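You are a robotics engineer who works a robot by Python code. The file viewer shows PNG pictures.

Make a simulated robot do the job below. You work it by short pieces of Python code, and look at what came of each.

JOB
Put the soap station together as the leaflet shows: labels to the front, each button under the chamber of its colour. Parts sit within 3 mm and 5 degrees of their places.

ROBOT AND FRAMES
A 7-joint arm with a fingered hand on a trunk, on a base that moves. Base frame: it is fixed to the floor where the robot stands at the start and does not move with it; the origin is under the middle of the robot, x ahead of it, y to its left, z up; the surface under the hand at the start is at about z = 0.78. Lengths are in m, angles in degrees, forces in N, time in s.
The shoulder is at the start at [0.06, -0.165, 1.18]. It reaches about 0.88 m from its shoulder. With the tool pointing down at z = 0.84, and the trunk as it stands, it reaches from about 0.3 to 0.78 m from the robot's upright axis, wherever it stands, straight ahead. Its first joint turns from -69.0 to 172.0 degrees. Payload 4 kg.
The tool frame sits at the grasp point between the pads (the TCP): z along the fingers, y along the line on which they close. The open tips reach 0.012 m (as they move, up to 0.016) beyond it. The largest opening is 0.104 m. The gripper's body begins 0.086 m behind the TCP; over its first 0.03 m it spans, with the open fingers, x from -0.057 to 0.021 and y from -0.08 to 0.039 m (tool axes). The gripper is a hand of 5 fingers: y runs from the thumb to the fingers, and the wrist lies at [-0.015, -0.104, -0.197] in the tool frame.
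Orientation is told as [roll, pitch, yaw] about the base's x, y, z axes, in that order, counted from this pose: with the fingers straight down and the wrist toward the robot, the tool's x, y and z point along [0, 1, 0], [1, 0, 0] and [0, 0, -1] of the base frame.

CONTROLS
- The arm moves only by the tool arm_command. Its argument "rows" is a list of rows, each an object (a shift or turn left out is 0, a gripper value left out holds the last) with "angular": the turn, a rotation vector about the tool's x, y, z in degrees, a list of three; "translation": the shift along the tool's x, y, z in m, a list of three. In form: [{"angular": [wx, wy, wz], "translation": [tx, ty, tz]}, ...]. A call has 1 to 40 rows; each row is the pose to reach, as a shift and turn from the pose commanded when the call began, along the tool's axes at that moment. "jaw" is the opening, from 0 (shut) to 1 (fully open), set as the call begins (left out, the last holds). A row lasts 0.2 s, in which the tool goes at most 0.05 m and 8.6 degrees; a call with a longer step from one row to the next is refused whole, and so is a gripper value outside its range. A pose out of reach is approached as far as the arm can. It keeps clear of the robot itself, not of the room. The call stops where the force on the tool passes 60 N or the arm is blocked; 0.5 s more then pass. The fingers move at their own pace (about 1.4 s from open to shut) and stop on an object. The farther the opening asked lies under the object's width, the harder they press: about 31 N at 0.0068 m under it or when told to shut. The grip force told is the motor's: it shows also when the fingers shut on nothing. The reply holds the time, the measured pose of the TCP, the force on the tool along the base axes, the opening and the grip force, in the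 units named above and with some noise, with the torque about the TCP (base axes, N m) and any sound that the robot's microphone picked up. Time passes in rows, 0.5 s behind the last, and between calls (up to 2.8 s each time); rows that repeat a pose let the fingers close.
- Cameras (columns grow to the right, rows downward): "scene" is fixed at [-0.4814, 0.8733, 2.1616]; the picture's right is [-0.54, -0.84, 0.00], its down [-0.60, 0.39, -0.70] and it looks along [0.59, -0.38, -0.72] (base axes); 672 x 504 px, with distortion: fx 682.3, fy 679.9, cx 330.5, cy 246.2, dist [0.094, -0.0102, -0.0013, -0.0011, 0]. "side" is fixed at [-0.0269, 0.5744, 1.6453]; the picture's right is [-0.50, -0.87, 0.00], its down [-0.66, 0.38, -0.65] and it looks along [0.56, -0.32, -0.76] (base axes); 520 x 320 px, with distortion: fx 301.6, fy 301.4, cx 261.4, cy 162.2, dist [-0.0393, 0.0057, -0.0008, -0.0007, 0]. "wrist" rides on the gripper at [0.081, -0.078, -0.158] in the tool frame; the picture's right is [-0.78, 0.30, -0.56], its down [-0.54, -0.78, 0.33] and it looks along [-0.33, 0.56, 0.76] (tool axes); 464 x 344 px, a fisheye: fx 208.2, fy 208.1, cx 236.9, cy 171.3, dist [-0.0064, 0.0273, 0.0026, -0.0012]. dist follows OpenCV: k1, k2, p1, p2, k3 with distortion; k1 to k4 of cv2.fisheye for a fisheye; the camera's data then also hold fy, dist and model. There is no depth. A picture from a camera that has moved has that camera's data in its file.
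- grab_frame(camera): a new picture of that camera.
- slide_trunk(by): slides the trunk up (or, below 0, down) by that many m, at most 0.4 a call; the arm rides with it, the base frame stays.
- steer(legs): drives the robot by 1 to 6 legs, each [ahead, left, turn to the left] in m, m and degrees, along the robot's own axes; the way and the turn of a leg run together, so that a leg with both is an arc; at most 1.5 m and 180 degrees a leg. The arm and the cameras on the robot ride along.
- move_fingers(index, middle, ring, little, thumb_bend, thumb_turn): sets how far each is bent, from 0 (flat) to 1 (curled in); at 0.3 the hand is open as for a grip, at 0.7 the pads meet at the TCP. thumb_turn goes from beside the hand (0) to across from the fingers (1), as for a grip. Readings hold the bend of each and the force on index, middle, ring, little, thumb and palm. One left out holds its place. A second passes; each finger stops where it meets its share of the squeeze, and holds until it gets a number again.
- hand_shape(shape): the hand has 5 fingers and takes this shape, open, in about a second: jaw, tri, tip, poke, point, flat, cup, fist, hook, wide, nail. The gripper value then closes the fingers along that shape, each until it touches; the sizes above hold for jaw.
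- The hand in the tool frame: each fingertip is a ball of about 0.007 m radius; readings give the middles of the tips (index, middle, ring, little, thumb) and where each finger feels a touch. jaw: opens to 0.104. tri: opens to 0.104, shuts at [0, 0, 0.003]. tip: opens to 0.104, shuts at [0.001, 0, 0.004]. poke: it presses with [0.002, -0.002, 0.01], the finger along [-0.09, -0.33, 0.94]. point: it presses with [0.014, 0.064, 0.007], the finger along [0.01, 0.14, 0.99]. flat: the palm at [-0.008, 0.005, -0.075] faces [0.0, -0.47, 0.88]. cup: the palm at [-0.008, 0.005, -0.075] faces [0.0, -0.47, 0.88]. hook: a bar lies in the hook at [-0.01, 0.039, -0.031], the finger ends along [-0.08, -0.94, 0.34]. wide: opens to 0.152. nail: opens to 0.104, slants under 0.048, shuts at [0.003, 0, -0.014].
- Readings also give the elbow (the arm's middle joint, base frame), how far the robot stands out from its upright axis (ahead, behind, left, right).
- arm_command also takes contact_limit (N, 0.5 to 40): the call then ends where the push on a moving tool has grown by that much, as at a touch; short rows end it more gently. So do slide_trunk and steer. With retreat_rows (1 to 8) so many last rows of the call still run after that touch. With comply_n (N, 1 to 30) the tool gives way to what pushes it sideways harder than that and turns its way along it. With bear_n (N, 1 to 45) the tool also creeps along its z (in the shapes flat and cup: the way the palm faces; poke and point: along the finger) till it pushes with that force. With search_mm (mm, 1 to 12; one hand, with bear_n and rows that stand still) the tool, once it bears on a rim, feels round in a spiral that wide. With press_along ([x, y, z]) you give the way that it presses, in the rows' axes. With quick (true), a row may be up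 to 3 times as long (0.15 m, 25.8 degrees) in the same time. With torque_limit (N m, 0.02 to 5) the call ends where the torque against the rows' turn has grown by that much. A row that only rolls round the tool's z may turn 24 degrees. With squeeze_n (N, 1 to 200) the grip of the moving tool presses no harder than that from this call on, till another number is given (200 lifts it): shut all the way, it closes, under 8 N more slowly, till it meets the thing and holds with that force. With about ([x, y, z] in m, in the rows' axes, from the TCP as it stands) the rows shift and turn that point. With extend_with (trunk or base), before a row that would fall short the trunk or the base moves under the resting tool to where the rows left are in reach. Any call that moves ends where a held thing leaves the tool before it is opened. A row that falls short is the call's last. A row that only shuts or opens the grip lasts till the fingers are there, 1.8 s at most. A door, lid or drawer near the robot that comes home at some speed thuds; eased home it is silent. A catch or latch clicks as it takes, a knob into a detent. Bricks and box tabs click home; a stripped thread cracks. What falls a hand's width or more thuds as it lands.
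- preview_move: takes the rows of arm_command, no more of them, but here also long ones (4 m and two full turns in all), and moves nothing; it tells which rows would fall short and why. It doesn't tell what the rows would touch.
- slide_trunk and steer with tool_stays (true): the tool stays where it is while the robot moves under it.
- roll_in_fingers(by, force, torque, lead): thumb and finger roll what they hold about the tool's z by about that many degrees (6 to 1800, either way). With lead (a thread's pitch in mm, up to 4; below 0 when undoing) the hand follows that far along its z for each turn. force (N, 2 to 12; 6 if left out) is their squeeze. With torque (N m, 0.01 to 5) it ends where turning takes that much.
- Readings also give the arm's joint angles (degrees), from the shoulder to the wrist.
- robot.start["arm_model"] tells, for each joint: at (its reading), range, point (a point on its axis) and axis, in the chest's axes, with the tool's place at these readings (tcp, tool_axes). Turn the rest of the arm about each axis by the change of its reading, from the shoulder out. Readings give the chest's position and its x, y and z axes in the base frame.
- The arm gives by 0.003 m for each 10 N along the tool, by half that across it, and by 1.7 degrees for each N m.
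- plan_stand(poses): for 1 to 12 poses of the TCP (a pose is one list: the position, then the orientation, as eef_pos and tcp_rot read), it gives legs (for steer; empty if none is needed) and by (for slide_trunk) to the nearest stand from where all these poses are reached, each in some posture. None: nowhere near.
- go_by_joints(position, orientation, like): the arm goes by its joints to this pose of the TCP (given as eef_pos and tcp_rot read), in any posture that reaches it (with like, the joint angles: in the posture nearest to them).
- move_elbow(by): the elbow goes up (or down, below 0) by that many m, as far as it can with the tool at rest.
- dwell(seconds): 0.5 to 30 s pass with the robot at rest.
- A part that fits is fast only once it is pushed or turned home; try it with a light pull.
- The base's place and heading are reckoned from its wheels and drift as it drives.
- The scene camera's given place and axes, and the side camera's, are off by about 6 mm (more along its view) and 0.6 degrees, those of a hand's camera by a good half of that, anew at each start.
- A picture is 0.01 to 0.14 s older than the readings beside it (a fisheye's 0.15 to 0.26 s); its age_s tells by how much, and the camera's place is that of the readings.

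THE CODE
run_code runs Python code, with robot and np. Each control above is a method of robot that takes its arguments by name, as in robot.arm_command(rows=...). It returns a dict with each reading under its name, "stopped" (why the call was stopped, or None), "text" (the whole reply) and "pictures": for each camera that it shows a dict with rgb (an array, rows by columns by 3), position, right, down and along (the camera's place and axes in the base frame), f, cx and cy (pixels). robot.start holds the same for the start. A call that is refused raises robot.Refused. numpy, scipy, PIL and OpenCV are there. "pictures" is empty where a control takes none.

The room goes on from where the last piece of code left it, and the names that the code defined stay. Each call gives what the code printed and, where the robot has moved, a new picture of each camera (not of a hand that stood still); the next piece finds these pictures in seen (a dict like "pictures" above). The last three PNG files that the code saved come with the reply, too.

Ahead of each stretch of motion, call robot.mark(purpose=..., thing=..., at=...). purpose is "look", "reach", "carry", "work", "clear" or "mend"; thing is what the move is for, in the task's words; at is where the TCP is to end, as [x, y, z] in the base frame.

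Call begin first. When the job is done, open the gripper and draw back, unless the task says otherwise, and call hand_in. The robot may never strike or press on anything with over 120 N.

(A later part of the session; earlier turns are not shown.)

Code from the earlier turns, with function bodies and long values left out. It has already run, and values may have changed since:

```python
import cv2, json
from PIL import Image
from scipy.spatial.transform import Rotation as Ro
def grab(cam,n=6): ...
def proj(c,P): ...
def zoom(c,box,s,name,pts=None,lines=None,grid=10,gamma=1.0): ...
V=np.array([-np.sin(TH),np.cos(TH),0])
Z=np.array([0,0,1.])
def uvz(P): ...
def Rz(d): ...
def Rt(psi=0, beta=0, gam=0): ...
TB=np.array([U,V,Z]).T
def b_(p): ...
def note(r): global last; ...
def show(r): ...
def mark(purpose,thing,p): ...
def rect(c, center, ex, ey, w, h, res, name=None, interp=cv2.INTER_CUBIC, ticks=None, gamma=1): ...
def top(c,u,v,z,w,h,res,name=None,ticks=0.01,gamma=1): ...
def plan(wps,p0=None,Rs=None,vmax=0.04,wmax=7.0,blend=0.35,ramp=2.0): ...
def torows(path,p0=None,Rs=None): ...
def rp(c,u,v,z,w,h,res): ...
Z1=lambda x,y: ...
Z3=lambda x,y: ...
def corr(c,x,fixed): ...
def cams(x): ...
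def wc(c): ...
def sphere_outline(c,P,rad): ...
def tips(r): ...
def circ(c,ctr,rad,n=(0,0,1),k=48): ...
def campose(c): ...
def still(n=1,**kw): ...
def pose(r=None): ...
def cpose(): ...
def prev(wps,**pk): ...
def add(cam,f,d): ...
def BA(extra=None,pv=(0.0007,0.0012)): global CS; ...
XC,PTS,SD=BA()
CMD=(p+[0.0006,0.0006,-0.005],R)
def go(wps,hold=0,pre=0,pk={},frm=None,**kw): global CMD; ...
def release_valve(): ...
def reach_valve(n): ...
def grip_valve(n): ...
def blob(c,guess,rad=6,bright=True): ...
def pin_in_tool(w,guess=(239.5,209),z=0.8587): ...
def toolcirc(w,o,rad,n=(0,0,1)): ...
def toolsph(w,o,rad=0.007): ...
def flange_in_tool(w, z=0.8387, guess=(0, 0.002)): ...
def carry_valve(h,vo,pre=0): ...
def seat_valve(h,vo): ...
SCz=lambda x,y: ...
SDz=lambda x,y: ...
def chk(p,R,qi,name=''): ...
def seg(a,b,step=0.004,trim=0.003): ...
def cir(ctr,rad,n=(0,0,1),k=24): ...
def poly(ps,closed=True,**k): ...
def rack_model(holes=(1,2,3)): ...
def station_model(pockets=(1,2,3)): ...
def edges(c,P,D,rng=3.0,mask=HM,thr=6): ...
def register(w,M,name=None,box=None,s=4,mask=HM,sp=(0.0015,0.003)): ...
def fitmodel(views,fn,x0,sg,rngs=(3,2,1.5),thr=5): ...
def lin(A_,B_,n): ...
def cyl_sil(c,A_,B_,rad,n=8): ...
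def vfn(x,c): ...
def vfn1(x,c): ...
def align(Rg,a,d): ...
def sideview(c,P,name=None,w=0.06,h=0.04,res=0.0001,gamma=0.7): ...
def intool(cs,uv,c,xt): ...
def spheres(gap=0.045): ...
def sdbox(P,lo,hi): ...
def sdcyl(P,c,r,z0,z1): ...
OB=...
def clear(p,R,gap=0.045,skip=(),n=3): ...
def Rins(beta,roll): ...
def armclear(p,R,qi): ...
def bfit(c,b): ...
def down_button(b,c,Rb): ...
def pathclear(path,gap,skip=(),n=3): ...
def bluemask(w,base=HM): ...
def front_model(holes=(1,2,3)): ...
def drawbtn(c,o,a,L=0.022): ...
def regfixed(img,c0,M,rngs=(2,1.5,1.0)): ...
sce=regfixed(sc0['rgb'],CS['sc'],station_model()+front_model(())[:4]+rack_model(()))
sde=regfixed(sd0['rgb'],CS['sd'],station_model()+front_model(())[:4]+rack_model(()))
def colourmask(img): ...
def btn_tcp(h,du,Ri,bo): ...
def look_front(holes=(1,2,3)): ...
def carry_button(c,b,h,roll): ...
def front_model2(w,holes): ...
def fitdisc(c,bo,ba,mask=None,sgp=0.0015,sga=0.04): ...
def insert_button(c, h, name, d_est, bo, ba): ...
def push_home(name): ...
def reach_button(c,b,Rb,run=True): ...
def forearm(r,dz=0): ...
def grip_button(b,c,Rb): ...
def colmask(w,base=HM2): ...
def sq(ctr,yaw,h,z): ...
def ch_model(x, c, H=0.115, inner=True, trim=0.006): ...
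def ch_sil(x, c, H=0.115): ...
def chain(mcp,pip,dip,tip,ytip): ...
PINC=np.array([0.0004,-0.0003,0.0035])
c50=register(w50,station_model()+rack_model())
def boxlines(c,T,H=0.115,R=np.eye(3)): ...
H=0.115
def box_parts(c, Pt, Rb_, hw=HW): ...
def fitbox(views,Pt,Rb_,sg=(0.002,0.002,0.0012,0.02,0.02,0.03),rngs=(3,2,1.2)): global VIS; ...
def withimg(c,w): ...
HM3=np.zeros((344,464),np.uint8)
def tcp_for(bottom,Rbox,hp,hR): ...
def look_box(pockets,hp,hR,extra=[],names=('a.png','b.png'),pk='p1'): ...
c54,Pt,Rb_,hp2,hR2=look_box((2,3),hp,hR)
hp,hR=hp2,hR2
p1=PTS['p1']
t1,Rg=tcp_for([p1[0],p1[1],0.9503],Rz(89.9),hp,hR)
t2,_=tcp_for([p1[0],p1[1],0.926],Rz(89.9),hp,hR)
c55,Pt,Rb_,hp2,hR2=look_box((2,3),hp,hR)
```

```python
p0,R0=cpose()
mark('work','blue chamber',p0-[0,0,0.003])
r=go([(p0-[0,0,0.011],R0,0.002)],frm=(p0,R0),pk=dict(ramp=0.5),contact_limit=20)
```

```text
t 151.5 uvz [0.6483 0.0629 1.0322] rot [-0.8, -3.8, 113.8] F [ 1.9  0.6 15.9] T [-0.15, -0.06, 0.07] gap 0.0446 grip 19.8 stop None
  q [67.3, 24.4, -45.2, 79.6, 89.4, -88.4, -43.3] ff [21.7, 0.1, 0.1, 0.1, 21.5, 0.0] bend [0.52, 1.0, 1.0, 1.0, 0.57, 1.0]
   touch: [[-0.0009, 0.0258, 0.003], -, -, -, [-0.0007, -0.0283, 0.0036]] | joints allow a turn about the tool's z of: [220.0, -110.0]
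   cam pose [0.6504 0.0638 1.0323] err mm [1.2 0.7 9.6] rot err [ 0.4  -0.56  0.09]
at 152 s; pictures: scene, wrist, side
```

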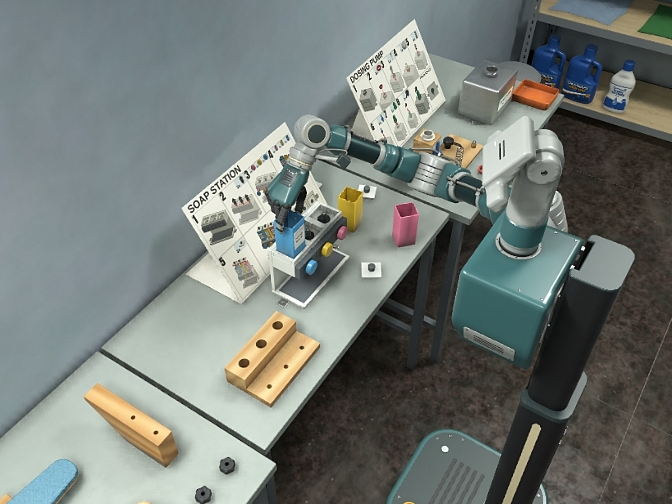

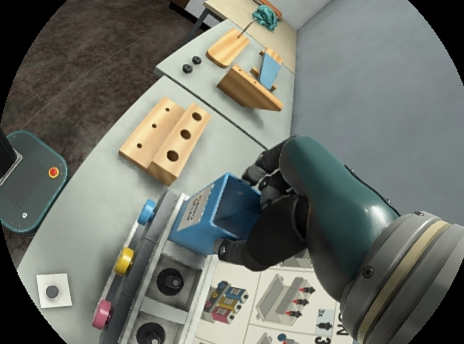

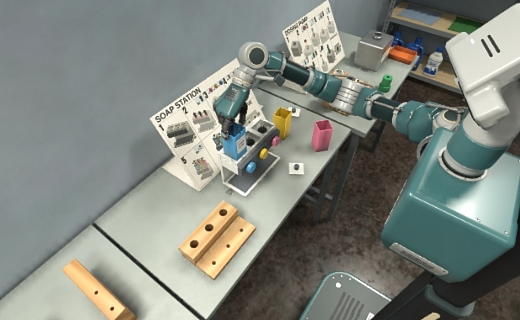

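```python
w56=grab('wrist',8); sc=grab('scene',8); sd=grab('side',8)
near=np.zeros_like(HM3); cv2.fillPoly(near,[np.array([(158,240),(176,198),(226,166),(270,195),(260,262),(196,262)])],1)
c56=register(w56,station_model((2,3))+rack_model(),mask=HM3|near)
T=np.array(sq([0.6511,0.0631],0,0.0262,1.043)*2); Ti=np.array(sq([0.6511,0.0631],0,0.0243,1.043)*2); Bm=np.array(sq([0.6511,0.0631],0,0.0262,0.9456)*2)
zoom(w56,(140,140,300,300),6,'a.png',gamma=0.8,lines=[proj(c56,x@TB.T) for x in (T,Ti,Bm)])
Image.fromarray(np.hstack([zoom(sc,(260,195,320,280),8,None,gamma=0.8,lines=[proj(sce,x@TB.T) for x in (T,Bm)]),zoom(sd,(210,110,258,178),10,None,gamma=0.8,lines=[proj(sde,x@TB.T) for x in (T,Bm)])])).save('b.png')
```

```text
reg n 426 med 0.10 tcp [0.6504 0.0642 1.0316] vs read [ 0.1  0.4 -0.6] rot [-0.   -0.08  0.23]
at 152 s; pictures: a.png, b.png
```

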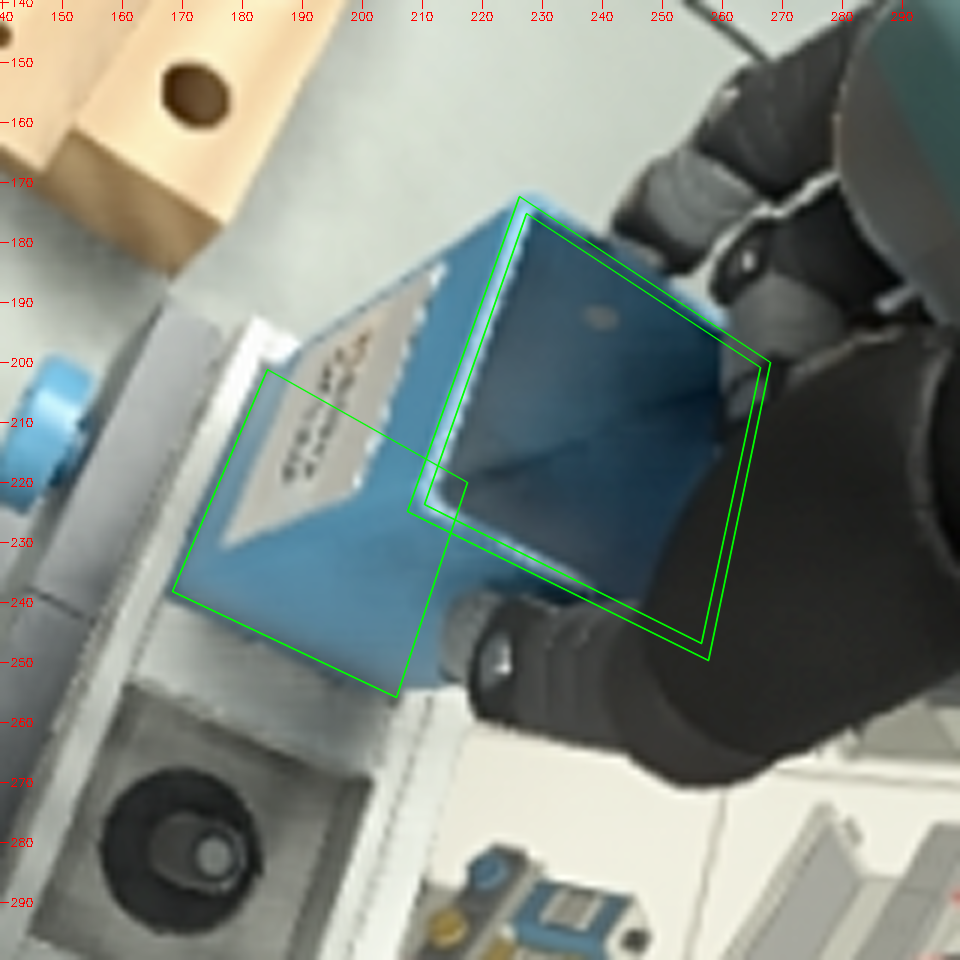

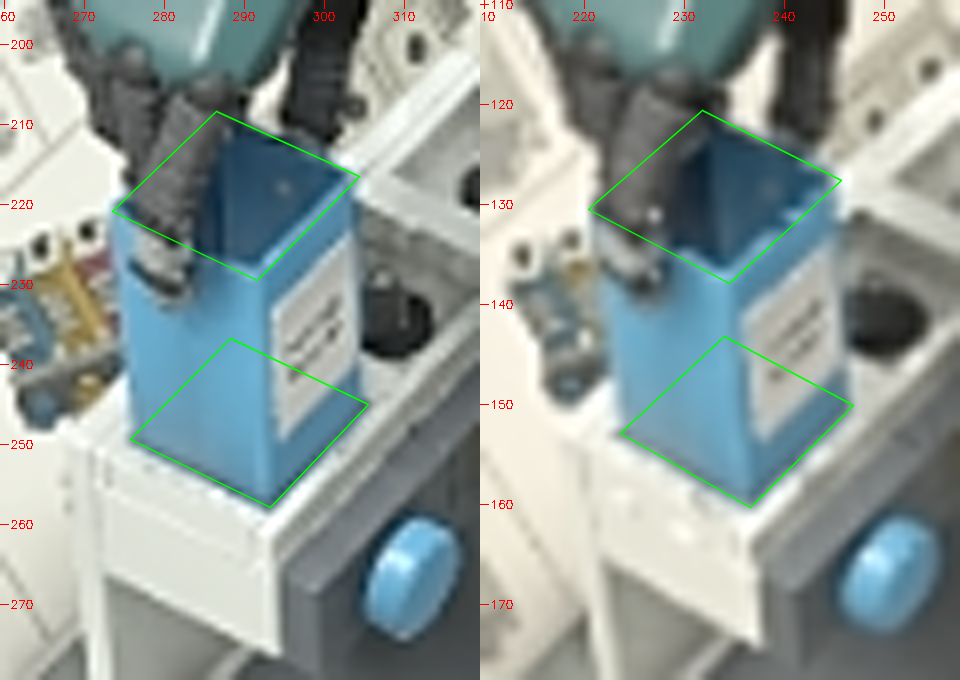

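```python
L=[np.array(sq(PTS['p2'],0,0.028,z)*2) for z in (0.9456,0.928)]+[np.array(sq(PTS['p3'],0,0.028,z)*2) for z in (0.9456,0.928)]
zoom(w56,(110,240,300,344),6,'a.png',gamma=0.7,lines=[proj(c56,x@TB.T) for x in L])
zoom(w56,(180,255,340,344),7,'b.png',gamma=1.0)
```

```text
at 152 s; pictures: a.png, b.png
```

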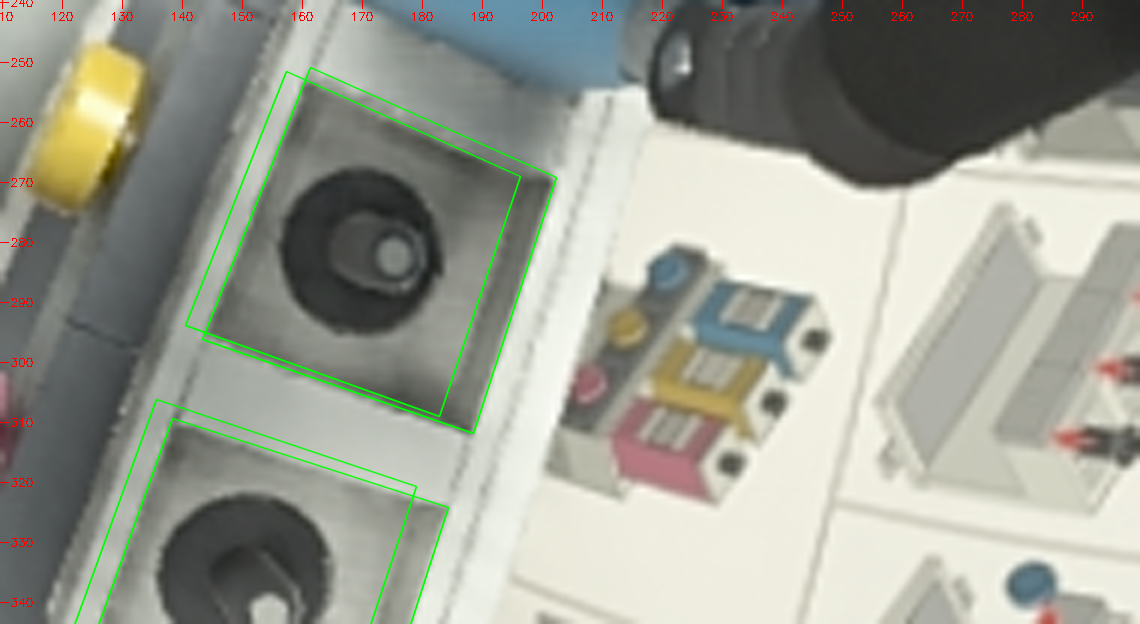

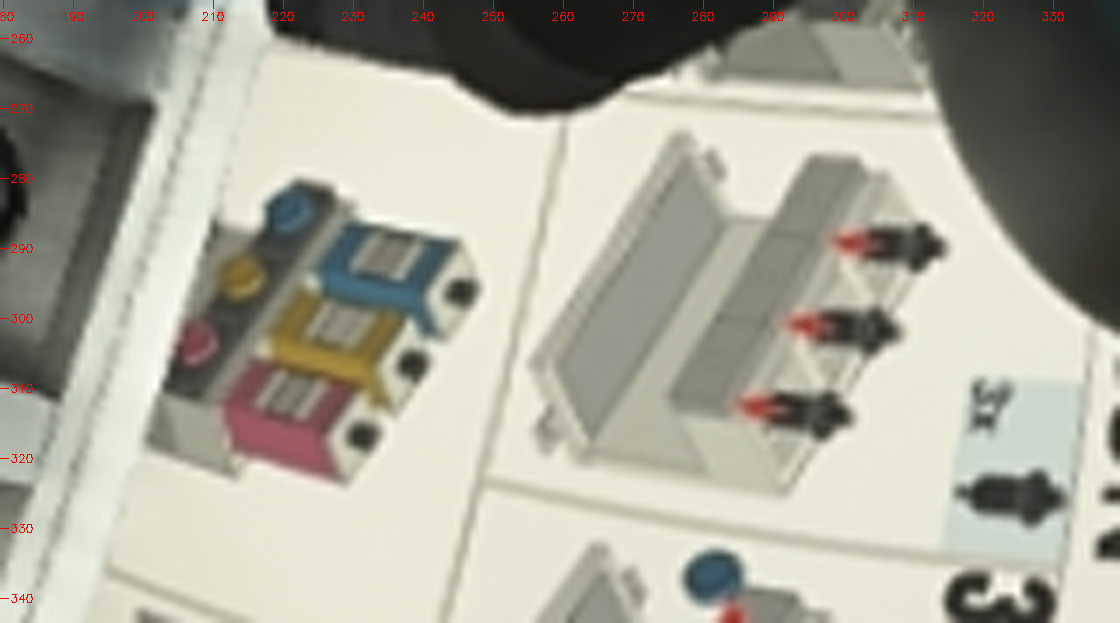

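```python
sc=grab('scene',10); sd=grab('side',10)
views=[(withimg(sce,sc),None),(withimg(sde,sd),None)]
Py,Ry,ppy=fitbox(views,np.array([0.6628,-0.234,0.8955]),Rz(5),sg=(0.003,0.003,0.0004,0.002,0.002,0.08))
Pp,Rp,ppp=fitbox(views,np.array([0.5023,-0.2635,0.8955]),Rz(47.7),sg=(0.003,0.003,0.0004,0.002,0.002,0.08))
zoom(sc,(325,170,435,260),9,'a.png',gamma=0.8,pts=np.vstack([ppy[0],ppp[0]]))
zoom(sd,(262,95,342,160),12,'b.png',gamma=0.8,pts=np.vstack([ppy[1],ppp[1]]))
Ry95=Rt(95)
W=[(np.array([0.650,0.064,1.075]),CMD[1]),(np.array([0.658,-0.17,1.06]),Rt(93)),(np.array([0.663,-0.234,0.99]),Ry95),(np.array([0.663,-0.234,0.925]),Ry95),(np.array([0.663,-0.234,0.8847]),Ry95)]
prev(W)
q=np.array(last['joint angles'])
for p,R in W+[(np.array([0.655,-0.15,1.09]),Rt(60)),(np.array([0.651,-0.0086,1.07]),Rt(0)),(np.array([0.651,-0.0086,1.032]),Rt(0))]:
    q_=chk(p,R,q,str(p))
```

```text
top [ 0.6611 -0.2314  0.8954] bottom [ 0.6612 -0.2315  0.7804] rot [-0.03 -0.01  4.21]
top [ 0.5016 -0.2629  0.8953] bottom [ 0.5015 -0.2632  0.7803] rot [-0.06  0.09 47.88]
would fall short: row 13, 14, 15, 16, 17, 18, 19, 20, 21, 22 (row 13: joint 3, 5, 6 at its end (1 is at the shoulder); short by 0.016 m and 6.0 degrees; no clear posture reaches the last pose from here; it does with the base 0.1 m ahead and 0.0 to the left; it does with the tool turned by [14.0, -26.0, 0.0] degrees about the base axes; with extend_with the robot looks for a place from which the rows are in reach)
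fingertips at the last pose, as now bent (base frame): [[0.671, 0.044, 0.874], [0.699, 0.068, 0.935], [0.694, 0.083, 0.942], [0.689, 0.094, 0.946], [0.727, 0.074, 0.871]]
[0.65  0.064 1.075] [ 82.  29. -63.  76. 105. -81. -43.] err 0.0000 margin 34 elbow [ 0.429 -0.244  1.157] wrist [ 0.662 -0.052  1.266] cam [ 0.566 -0.023  1.227]
[ 0.658 -0.17   1.06 ] [  99.   12. -110.   16.  112. -115. -172.] err 0.1274 margin 0 elbow [ 0.457 -0.15   1.236] wrist [ 0.777 -0.156  1.262] cam [ 0.749 -0.249  1.212]
[ 0.663 -0.234  0.99 ] [  91.   16. -101.   12.   96. -115. -172.] err 0.1269 margin 0 elbow [ 0.456 -0.172  1.192] wrist [ 0.773 -0.218  1.188] cam [ 0.756 -0.31   1.142]
[ 0.663 -0.234  0.925] [  84.   13.  -97.    6.   91. -115. -172.] err 0.1200 margin 0 elbow [ 0.458 -0.153  1.154] wrist [ 0.771 -0.214  1.12 ] cam [ 0.756 -0.31   1.077]
[ 0.663  -0.234   0.8847] [  80.   15.  -92.   10.   88. -115. -172.] err 0.0996 margin 0 elbow [ 0.453 -0.164  1.135] wrist [ 0.766 -0.211  1.081] cam [ 0.756 -0.31   1.037]
[ 0.655 -0.15   1.09 ] [ 101.   20. -103.   23.  130. -115. -136.] err 0.0842 margin 0 elbow [ 0.445 -0.193  1.249] wrist [ 0.764 -0.2    1.286] cam [ 0.688 -0.266  1.242]
[ 0.651  -0.0086  1.07  ] [ 81.  37. -62.  76. 109. -84. -50.] err 0.0000 margin 31 elbow [ 0.406 -0.285  1.156] wrist [ 0.663 -0.125  1.261] cam [ 0.567 -0.095  1.222]
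[ 0.651  -0.0086  1.032 ] [ 76.  37. -61.  77. 106. -82. -52.] err 0.0000 margin 33 elbow [ 0.401 -0.286  1.133] wrist [ 0.663 -0.125  1.223] cam [ 0.567 -0.095  1.184]
at 152 s; pictures: scene, wrist, side, a.png, b.png
```

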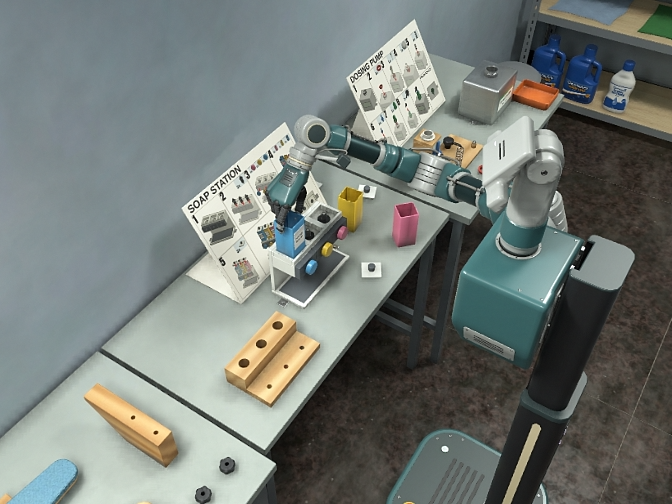

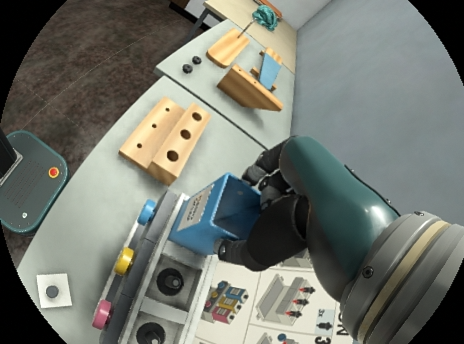

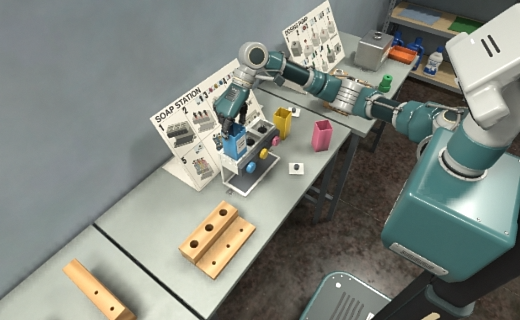

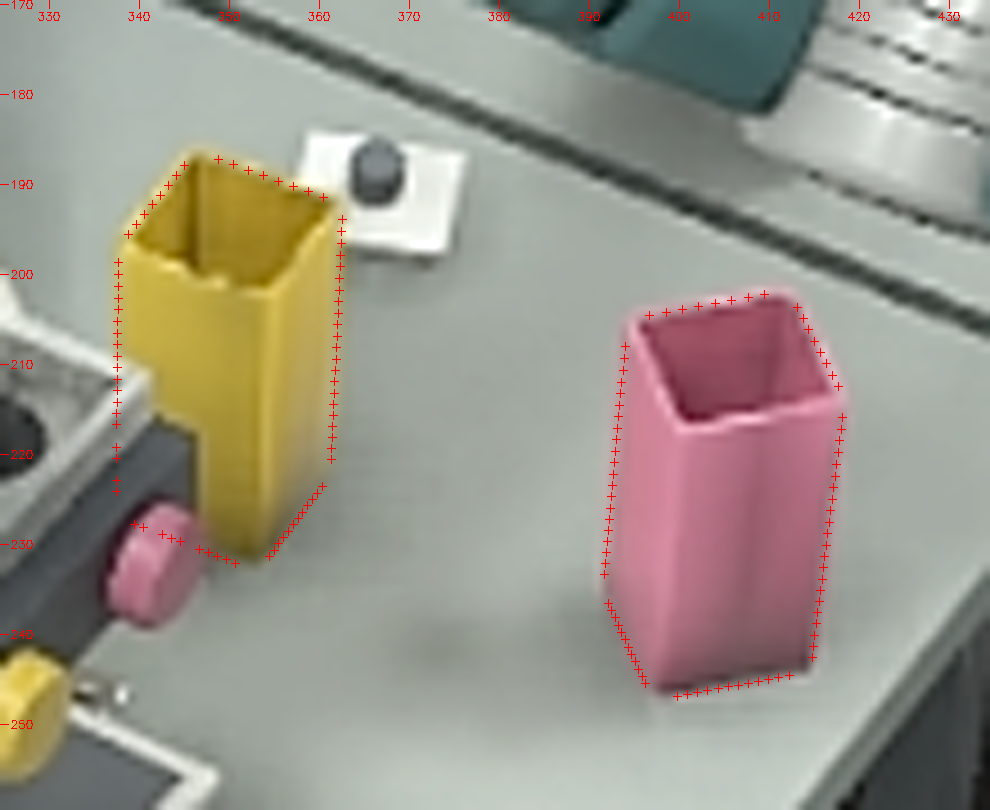

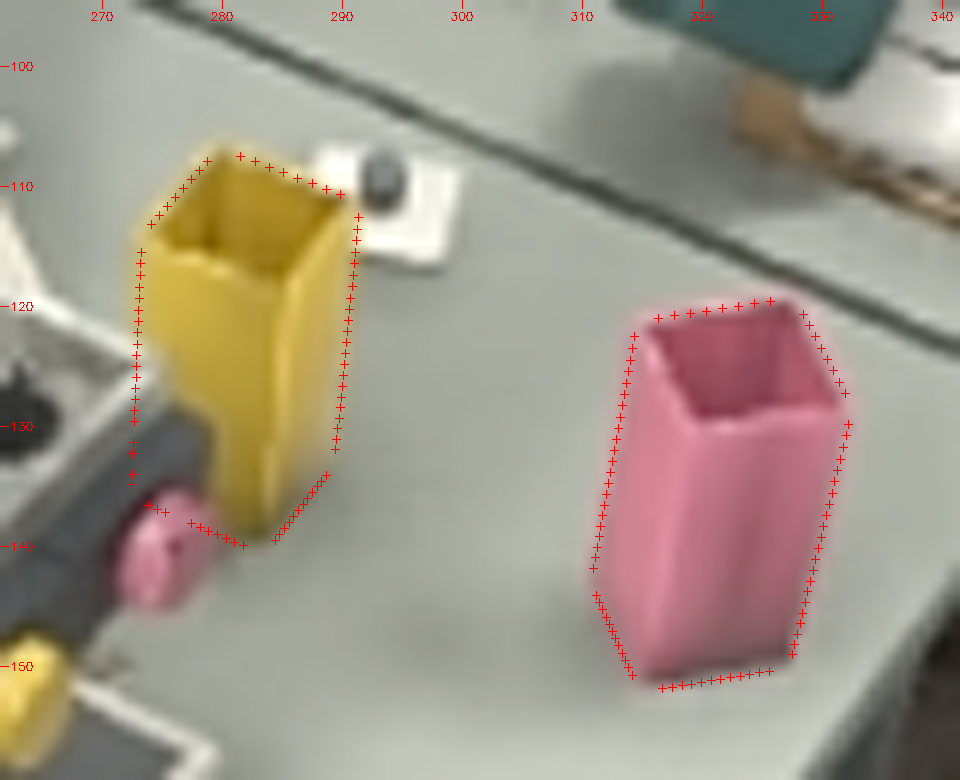

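```python
import types,dis,builtins
G=globals(); used=set()
def gl(code):
    s={i.argval for i in dis.get_instructions(code) if i.opname in('LOAD_GLOBAL','LOAD_NAME')}
    for k in code.co_consts:
        if isinstance(k,types.CodeType): s|=gl(k)
    return s
U={}
for n,f in list(G.items()):
    if isinstance(f,types.FunctionType) and f.__globals__ is G:
        for x in gl(f.__code__):
            if x in G and not isinstance(G[x],(types.FunctionType,types.ModuleType,type)): U.setdefault(x,[]).append(n)
for k,v in U.items(): print(k,v[:8])
```

```text
robot ['grab', 'mark', 'go', 'prev', 'still', 'cpose', 'grip_valve', 'carry_button']
V ['uvz']
Z ['uvz', 'sideview', 'carry_button', 'look_box']
U ['uvz']
TA ['fk']
AX ['fk']
q0 ['fk']
PT ['fk']
TP ['fk']
R0 ['rpy2R', 'R2rpy', 'Rt']
RNG ['ik', 'chk']
TB ['b_', 'rect', 'pose', 'circ', 'campose', 'flange_in_tool', 'edges', 'register']
LOG ['note']
last ['pose']
CAM ['cams', 'BA']
GROUPS ['BA']
VERT ['BA']
OBS ['BA', 'add']
sig ['BA']
XC ['wc', 'register']
MR ['campose', 'register']
MP ['campose', 'chk', 'register']
CMD ['release_valve']
VO ['reach_valve', 'grip_valve']
PTS ['reach_valve', 'grip_valve', 'carry_valve', 'seat_valve', 'rack_model', 'station_model', 'bfit', 'down_button']
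ST ['chk', 'armclear']
c25 ['vfn']
av ['vfn1']
OB ['clear', 'armclear', 'forearm']
HM ['bfit']
PIN ['down_button', 'reach_button']
X ['carry_button', 'insert_button']
GONE ['carry_button', 'reach_button']
HM2 ['look_front']
RK ['look_front']
VIS ['ch_sil', 'box_parts']
H ['box_parts', 'fitbox', 'tcp_for']
HM3 ['look_box']
sce ['look_box']
sde ['look_box']
at 152 s; pictures: none, as the robot has not moved
```

```python
print(TB,V,Z)
U=TB[:,0].copy(); R0=np.array([[0,1,0],[1,0,0],[0,0,-1.]])
print(uvz(last['eef_pos']), Rt(89.4), CMD[1])
Ry95=Rt(94.5)
WP=[(np.array([0.650,0.064,1.075]),CMD[1]),(np.array([0.658,-0.17,1.06]),Rt(93)),(np.array([0.662,-0.233,0.99]),Ry95),(np.array([0.662,-0.233,0.925]),Ry95),(np.array([0.662,-0.233,0.8847]),Ry95)]
prev(WP)
qq=np.array(last['joint angles'])
for p,R in WP+[(np.array([0.655,-0.15,1.09]),Rt(60)),(np.array([0.651,-0.0086,1.07]),Rt(0)),(np.array([0.651,-0.0086,1.032]),Rt(0))]:
    qq=chk(p,R,qq,str(p))
print(OB)
```

```text
[[ 0.9107 -0.4131  0.    ]
 [ 0.4131  0.9107  0.    ]
 [ 0.      0.      1.    ]] [-0.4131  0.9107  0.    ] [0. 0. 1.]
[0.6483 0.0629 1.0322] [[-0.9999  0.0105  0.    ]
 [ 0.0105  0.9999  0.    ]
 [ 0.      0.     -1.    ]] [[-0.9999  0.0136  0.0071]
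 [ 0.014   0.9981  0.0602]
 [-0.0063  0.0603 -0.9982]]
every row is in reach
[0.65  0.064 1.075] [ 82.  29. -63.  76. 105. -81. -43.] err 0.0000 margin 34 elbow [ 0.429 -0.244  1.157] wrist [ 0.662 -0.052  1.266] cam [ 0.566 -0.023  1.227]
[ 0.658 -0.17   1.06 ] [ 86.  46. -70.  62. 116. -95. -73.] err 0.0000 margin 20 elbow [ 0.372 -0.329  1.182] wrist [ 0.679 -0.274  1.257] cam [ 0.581 -0.252  1.218]
[ 0.662 -0.233  0.99 ] [ 79.  47. -68.  52. 113. -96. -87.] err 0.0000 margin 19 elbow [ 0.366 -0.333  1.155] wrist [ 0.685 -0.336  1.187] cam [ 0.587 -0.317  1.148]
[ 0.662 -0.233  0.925] [ 71.  46. -64.  50. 109. -93. -91.] err 0.0000 margin 22 elbow [ 0.365 -0.326  1.121] wrist [ 0.685 -0.336  1.122] cam [ 0.587 -0.317  1.083]
[ 0.662  -0.233   0.8847] [ 67.  44. -61.  48. 106. -91. -95.] err 0.0000 margin 24 elbow [ 0.366 -0.318  1.1  ] wrist [ 0.685 -0.336  1.082] cam [ 0.587 -0.317  1.043]
[ 0.655 -0.15   1.09 ] [ 83.  54. -63.  82. 103. -79. -32.] err 0.0000 margin 36 elbow [ 0.337 -0.361  1.176] wrist [ 0.616 -0.248  1.287] cam [ 0.545 -0.177  1.248]
[ 0.651  -0.0086  1.07  ] [ 98.  41. -87. 105.  65. -80.  66.] err 0.0000 margin 35 elbow [ 0.392 -0.302  1.231] wrist [ 0.547 -0.024  1.267] cam [0.573 0.073 1.228]
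[ 0.651  -0.0086  1.032 ] [ 93.  41. -87. 106.  60. -79.  67.] err 0.0000 margin 36 elbow [ 0.393 -0.304  1.206] wrist [ 0.547 -0.024  1.229] cam [0.573 0.073 1.19 ]
{'high': <function <lambda> at 0x7f2cf1e6f420>, 'bluech': <function <lambda> at 0x7f2cf1e6f560>, 'station': <function <lambda> at 0x7f2cf1e6ef20>, 'pinkch': <function <lambda> at 0x7f2cf1e6ede0>, 'yelch': <function <lambda> at 0x7f2cf1e6e340>, 'table': <function <lambda> at 0x7f2cf1e6f7e0>, 'bB': <function <lambda> at 0x7f2cf1e6efc0>, 'bP': <function <lambda> at 0x7f2cf1e6e5c0>, 'bY': <function <lambda> at 0x7f2cf1e6f240>, 'btn1': <function <lambda> at 0x7f2cf1bc91c0>, 'btn3': <function <lambda> at 0x7f2cf1ba7600>, 'btn2': <function <lambda> at 0x7f2cf1b839c0>}
at 152 s; pictures: scene, wrist, side
```

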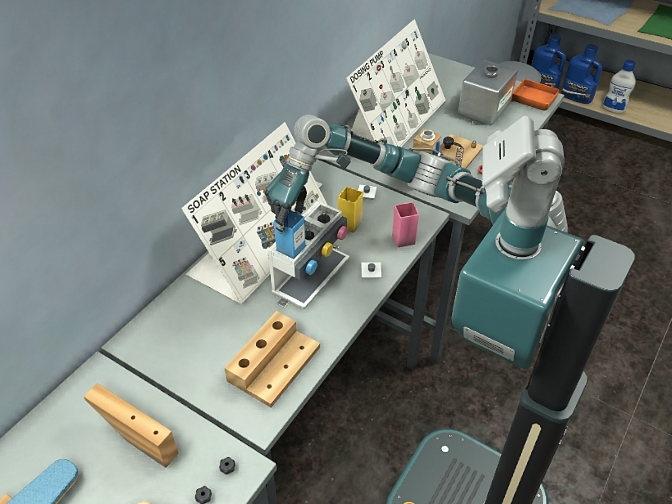

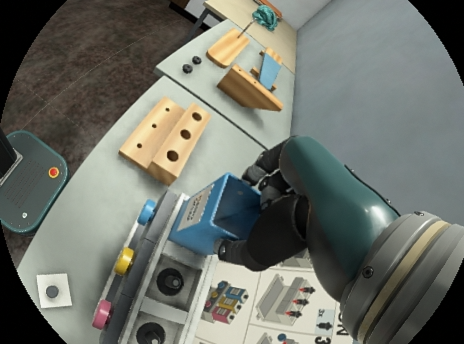

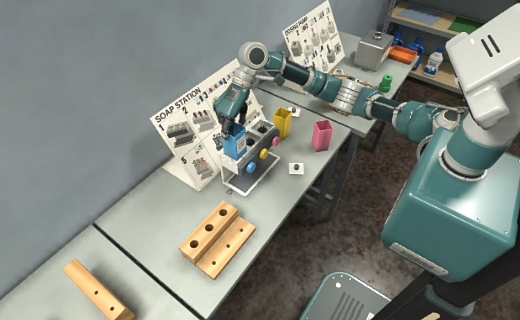

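```python
pc,Rc_=c56['tcp'].copy(),c56['R']
mark('clear','blue chamber',pc+[0,0,0.04])
pa,Ra=CMD
r=go([(pa+[0,0,0.0095],Ra,0.01)],frm=CMD,pk=dict(ramp=0.5))
pa,Ra=CMD; pa=pa+[0.001,0.0008,0]
mark('reach','yellow chamber',[0.662,-0.233,0.8847])
WP=[(pa+[0,0,0.02],Ra,0.015),(pa+[0,-0.01,0.052],Ra,0.03),(np.array([0.658,-0.17,1.055]),Rt(93)),(np.array([0.662,-0.233,0.99]),Ry95),(np.array([0.662,-0.233,0.924]),Ry95,0.025)]
r=go(WP,frm=(pa,Ra),pre=2,hold=1,jaw=0.66)
w57=grab('wrist',8)
zoom(w57,(0,60,330,344),3,'a.png',gamma=0.8)
```

```text
t 152.2 uvz [0.6494 0.0645 1.0326] rot [-0.4, -3.5, 113.7] F [0.4 0.1 3.1] T [-0.09, -0.02, 0.07] gap 0.0444 grip 20.1 stop None
  q [67.6, 24.3, -45.2, 79.6, 89.5, -88.9, -42.8] ff [20.3, 0.0, 0.0, 0.1, 20.7, 0.0] bend [0.52, 1.0, 1.0, 1.0, 0.55, 1.0]
   touch: [[-0.0009, 0.0259, 0.0025], -, -, -, [-0.0002, -0.0279, 0.0031]] | joints allow a turn about the tool's z of: [220.0, -110.0]
   cam pose [0.6502 0.0641 1.0326] err mm [1.1 0.9 0.5] rot err [ 0.08 -0.07  0.07]
t 157.2 uvz [ 0.6618 -0.2329  0.9223] rot [-0.1, 0.0, 118.9] F [-0.3  0.3  0.3] T [-0.01, 0.05, -0.01] gap 0.0681 grip 0.1 stop None
  q [61.1, 41.9, -39.3, 53.8, 92.1, -100.8, -88.6] ff [0.0, 0.1, 0.0, 0.0, 0.0, 0.1] bend [0.44, 0.93, 0.95, 0.96, 0.43, 1.0]
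   joints allow a turn about the tool's z of: [260.0, -50.0]
   cam pose [ 0.6622 -0.2316  0.9241] err mm [0.2 1.4 0.1] rot err [ 0.11 -0.06 -0.02]
at 157 s; pictures: scene, wrist, side, a.png
```

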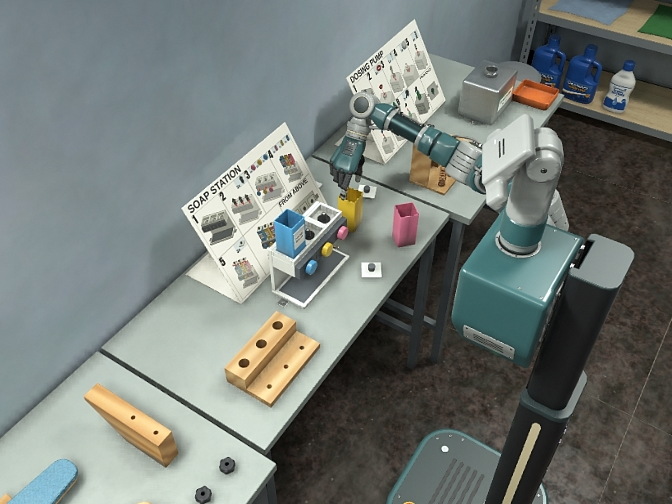

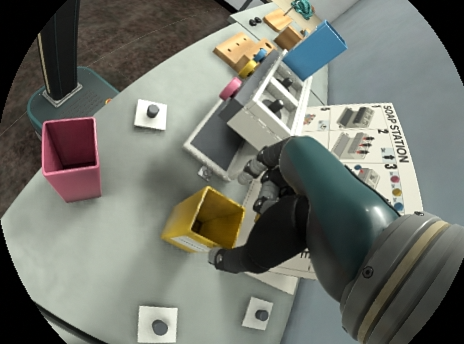

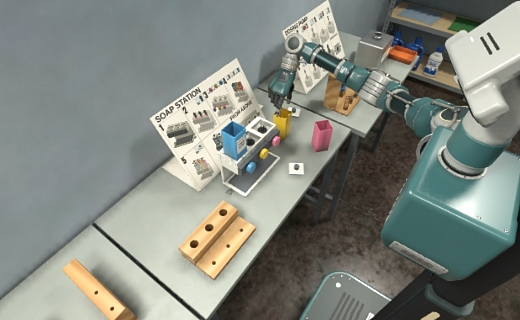

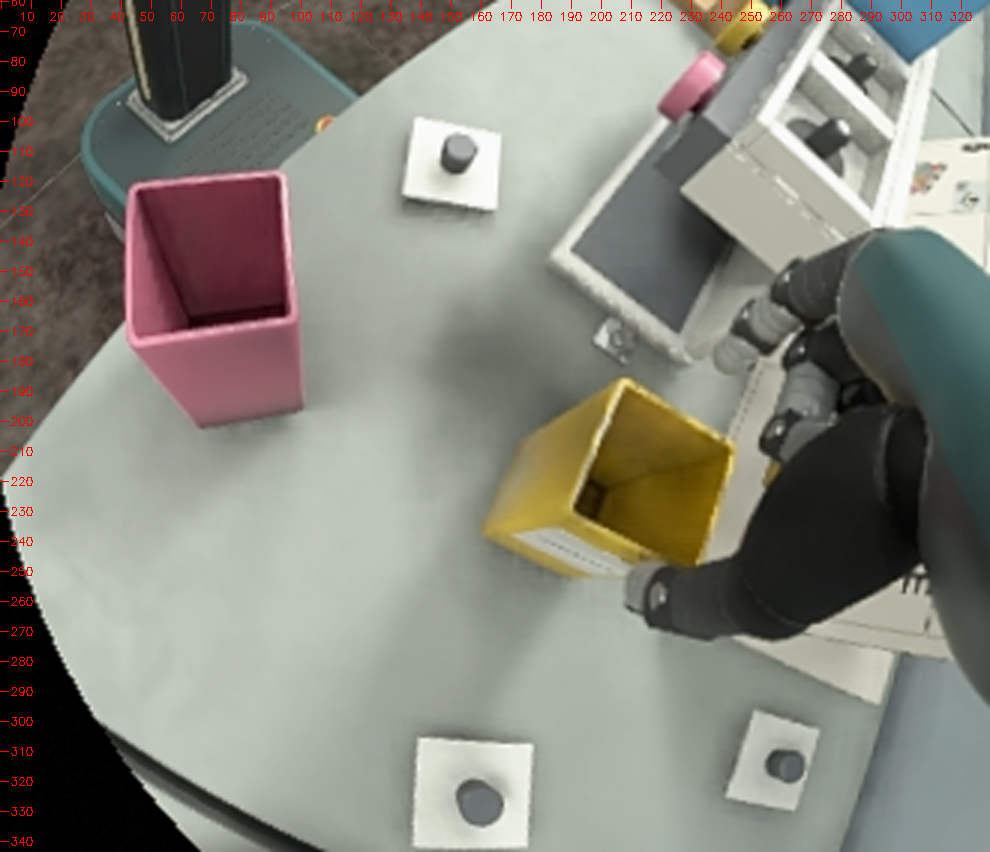

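```python
sc=grab('scene',10); sd=grab('side',10)
c57=register(w57,station_model((2,3)),mask=HM3)
print(cpose())
c57r=wc(w57); c57r['tcp'],c57r['R']=campose(w57)
for cc in (c57,c57r):
    Py,Ry,ppy=fitbox([(cc,HM3)],np.array([0.6622,-0.233,0.8955]),Rz(5),sg=(0.003,0.003,0.0004,0.002,0.002,0.08))
    Pp,Rp,ppp=fitbox([(cc,HM3)],np.array([0.5023,-0.2635,0.8955]),Rz(47.7),sg=(0.003,0.003,0.0004,0.002,0.002,0.08))
    print('rel tcp',Py-cc['tcp'])
zoom(w57,(30,100,260,270),5,'a.png',gamma=0.8,pts=np.vstack([ppy[0],ppp[0]]))
ims=[top(c57,u,v,0.79,0.1,0.1,0.00025) for u,v in [(0.5156,-0.1078),(0.6916,-0.3743),(0.845,-0.303)]]
Image.fromarray(np.hstack([np.array(i) for i in ims])).save('b.png')
```

```text
reg n 230 med 0.10 tcp [ 0.6619 -0.2323  0.9229] vs read [-0.4 -0.7 -1.2] rot [-0.07  0.03  0.21]
(array([ 0.6622, -0.2316,  0.9241]), array([[-0.9969, -0.0781,  0.001 ],
       [-0.0781,  0.9969,  0.002 ],
       [-0.0012,  0.0019, -1.    ]]))
top [ 0.6626 -0.2335  0.8954] bottom [ 0.6625 -0.2335  0.7804] rot [0.02 0.03 6.54]
top [ 0.5018 -0.2633  0.896 ] bottom [ 0.5019 -0.2633  0.781 ] rot [-0.03 -0.03 46.97]
rel tcp [ 0.0007 -0.0012 -0.0275]
top [ 0.6633 -0.2325  0.8957] bottom [ 0.6632 -0.2325  0.7807] rot [0.   0.03 6.7 ]
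top [ 0.5021 -0.2631  0.8964] bottom [ 0.5023 -0.2631  0.7814] rot [-0.08 -0.02 47.3 ]
rel tcp [ 0.001  -0.001  -0.0285]
at 157 s; pictures: a.png, b.png
```

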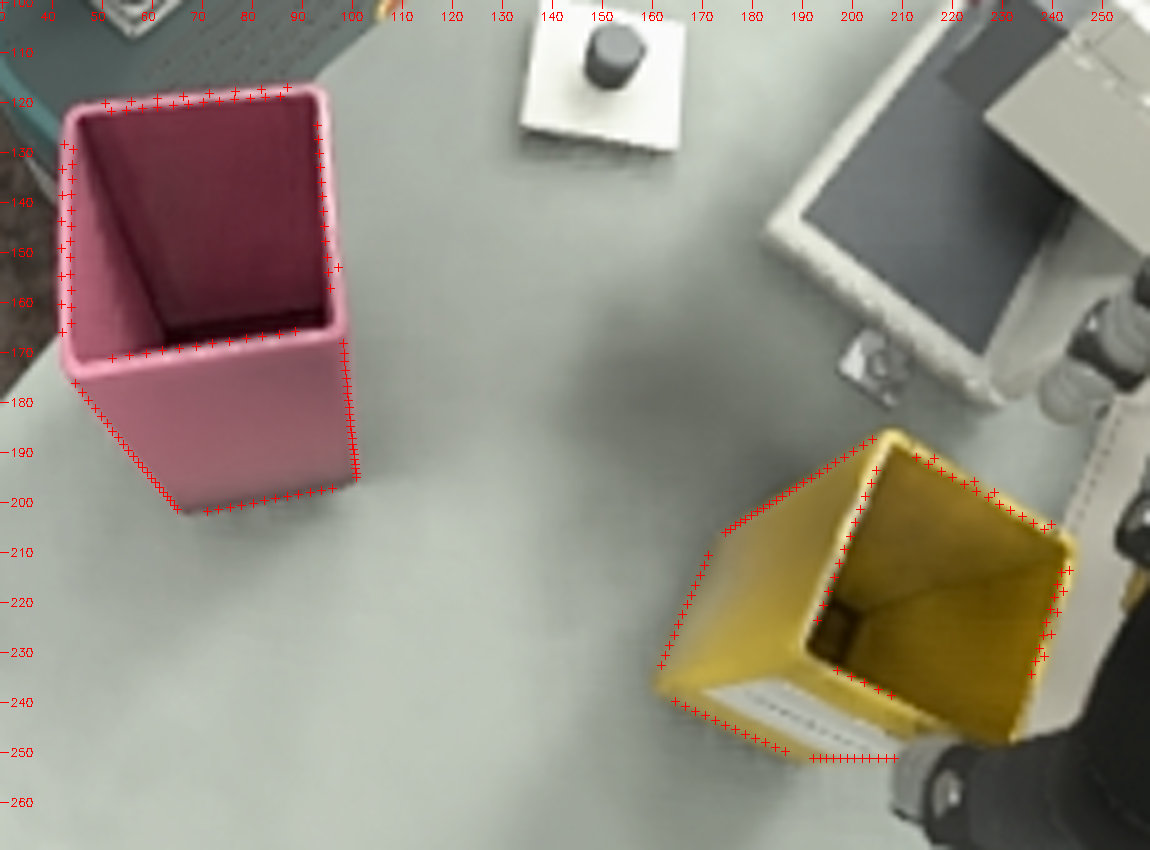

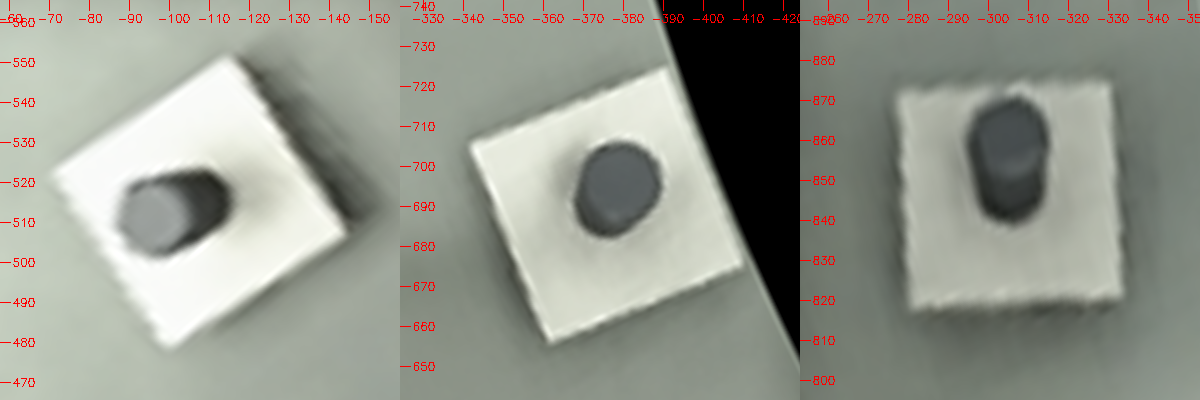

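```python
Rg=Rt(96.5); g=np.array([0.6626,-0.2335,0.8812])-Rg@PINC; print(g)
mark('reach','yellow chamber',g)
r=go([(g+[0,0,0.02],Rg,0.015),(g,Rg,0.012)],frm=(c57['tcp'],c57['R']),contact_limit=None) if False else go([(g+[0,0,0.02],Rg,0.015),(g,Rg,0.012)],frm=(c57['tcp'],c57['R']))
if r['stopped'] is None and np.abs(r['ft_force']).max()<2.5 and max(r['finger forces'])<1:
    r=still(1,jaw=0,squeeze_n=20)
    w58=grab('wrist',8); sc=grab('scene',8); sd=grab('side',8)
    c58=register(w58,station_model((2,3)),mask=HM3)
    Py2,Ry2,ppy=fitbox([(c58,HM3),(withimg(sce,sc),None),(withimg(sde,sd),None)],np.array([0.6626,-0.2335,0.8955]),Rz(6.5))
    zoom(w58,(140,140,300,300),6,'a.png',gamma=0.8,pts=ppy[0])
```

```text
[ 0.663  -0.2332  0.8847]
t 158.4 uvz [ 0.6633 -0.2348  0.8861] rot [-0.1, 0.3, 121.3] F [ 0.7  0.9 -0.2] T [0.0, -0.02, 0.0] gap 0.0681 grip 0.2 stop None
  q [59.7, 39.9, -40.2, 49.1, 90.4, -99.5, -94.9] ff [0.1, 0.0, 0.0, 0.0, 0.1, 0.0] bend [0.44, 0.93, 0.95, 0.96, 0.43, 1.0]
   joints allow a turn about the tool's z of: [260.0, -40.0]
   cam pose [ 0.663  -0.2346  0.8853] err mm [ 0.  -1.5  0.6] rot err [-0.33 -0.06  0.44]
t 159.9 uvz [ 0.6635 -0.2348  0.8861] rot [-0.2, 0.3, 121.3] F [-0.9 -1.3 -0.5] T [0.01, -0.03, -0.01] gap 0.0461 grip 20.1 stop None
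  q [59.7, 39.9, -40.2, 49.2, 90.4, -99.4, -94.9] ff [19.8, 0.0, 0.1, 0.1, 19.7, 0.0] bend [0.52, 0.96, 0.98, 0.99, 0.54, 1.0]
   mean force: [0.09, 0.0, 0.14] | touch: [[0.0012, 0.0264, 0.0043], -, -, -, [0.0007, -0.0282, 0.0026]] | joints allow a turn about the tool's z of: [260.0, -40.0]
reg n 224 med 0.13 tcp [ 0.6633 -0.2337  0.8865] vs read [0.2 0.8 1.2] rot [0.01 0.2  0.25]
top [ 0.6622 -0.2348  0.8955] bottom [ 0.6614 -0.2353  0.7805] rot [-0.2   0.41  6.7 ]
at 160 s; pictures: scene, wrist, side, a.png
```

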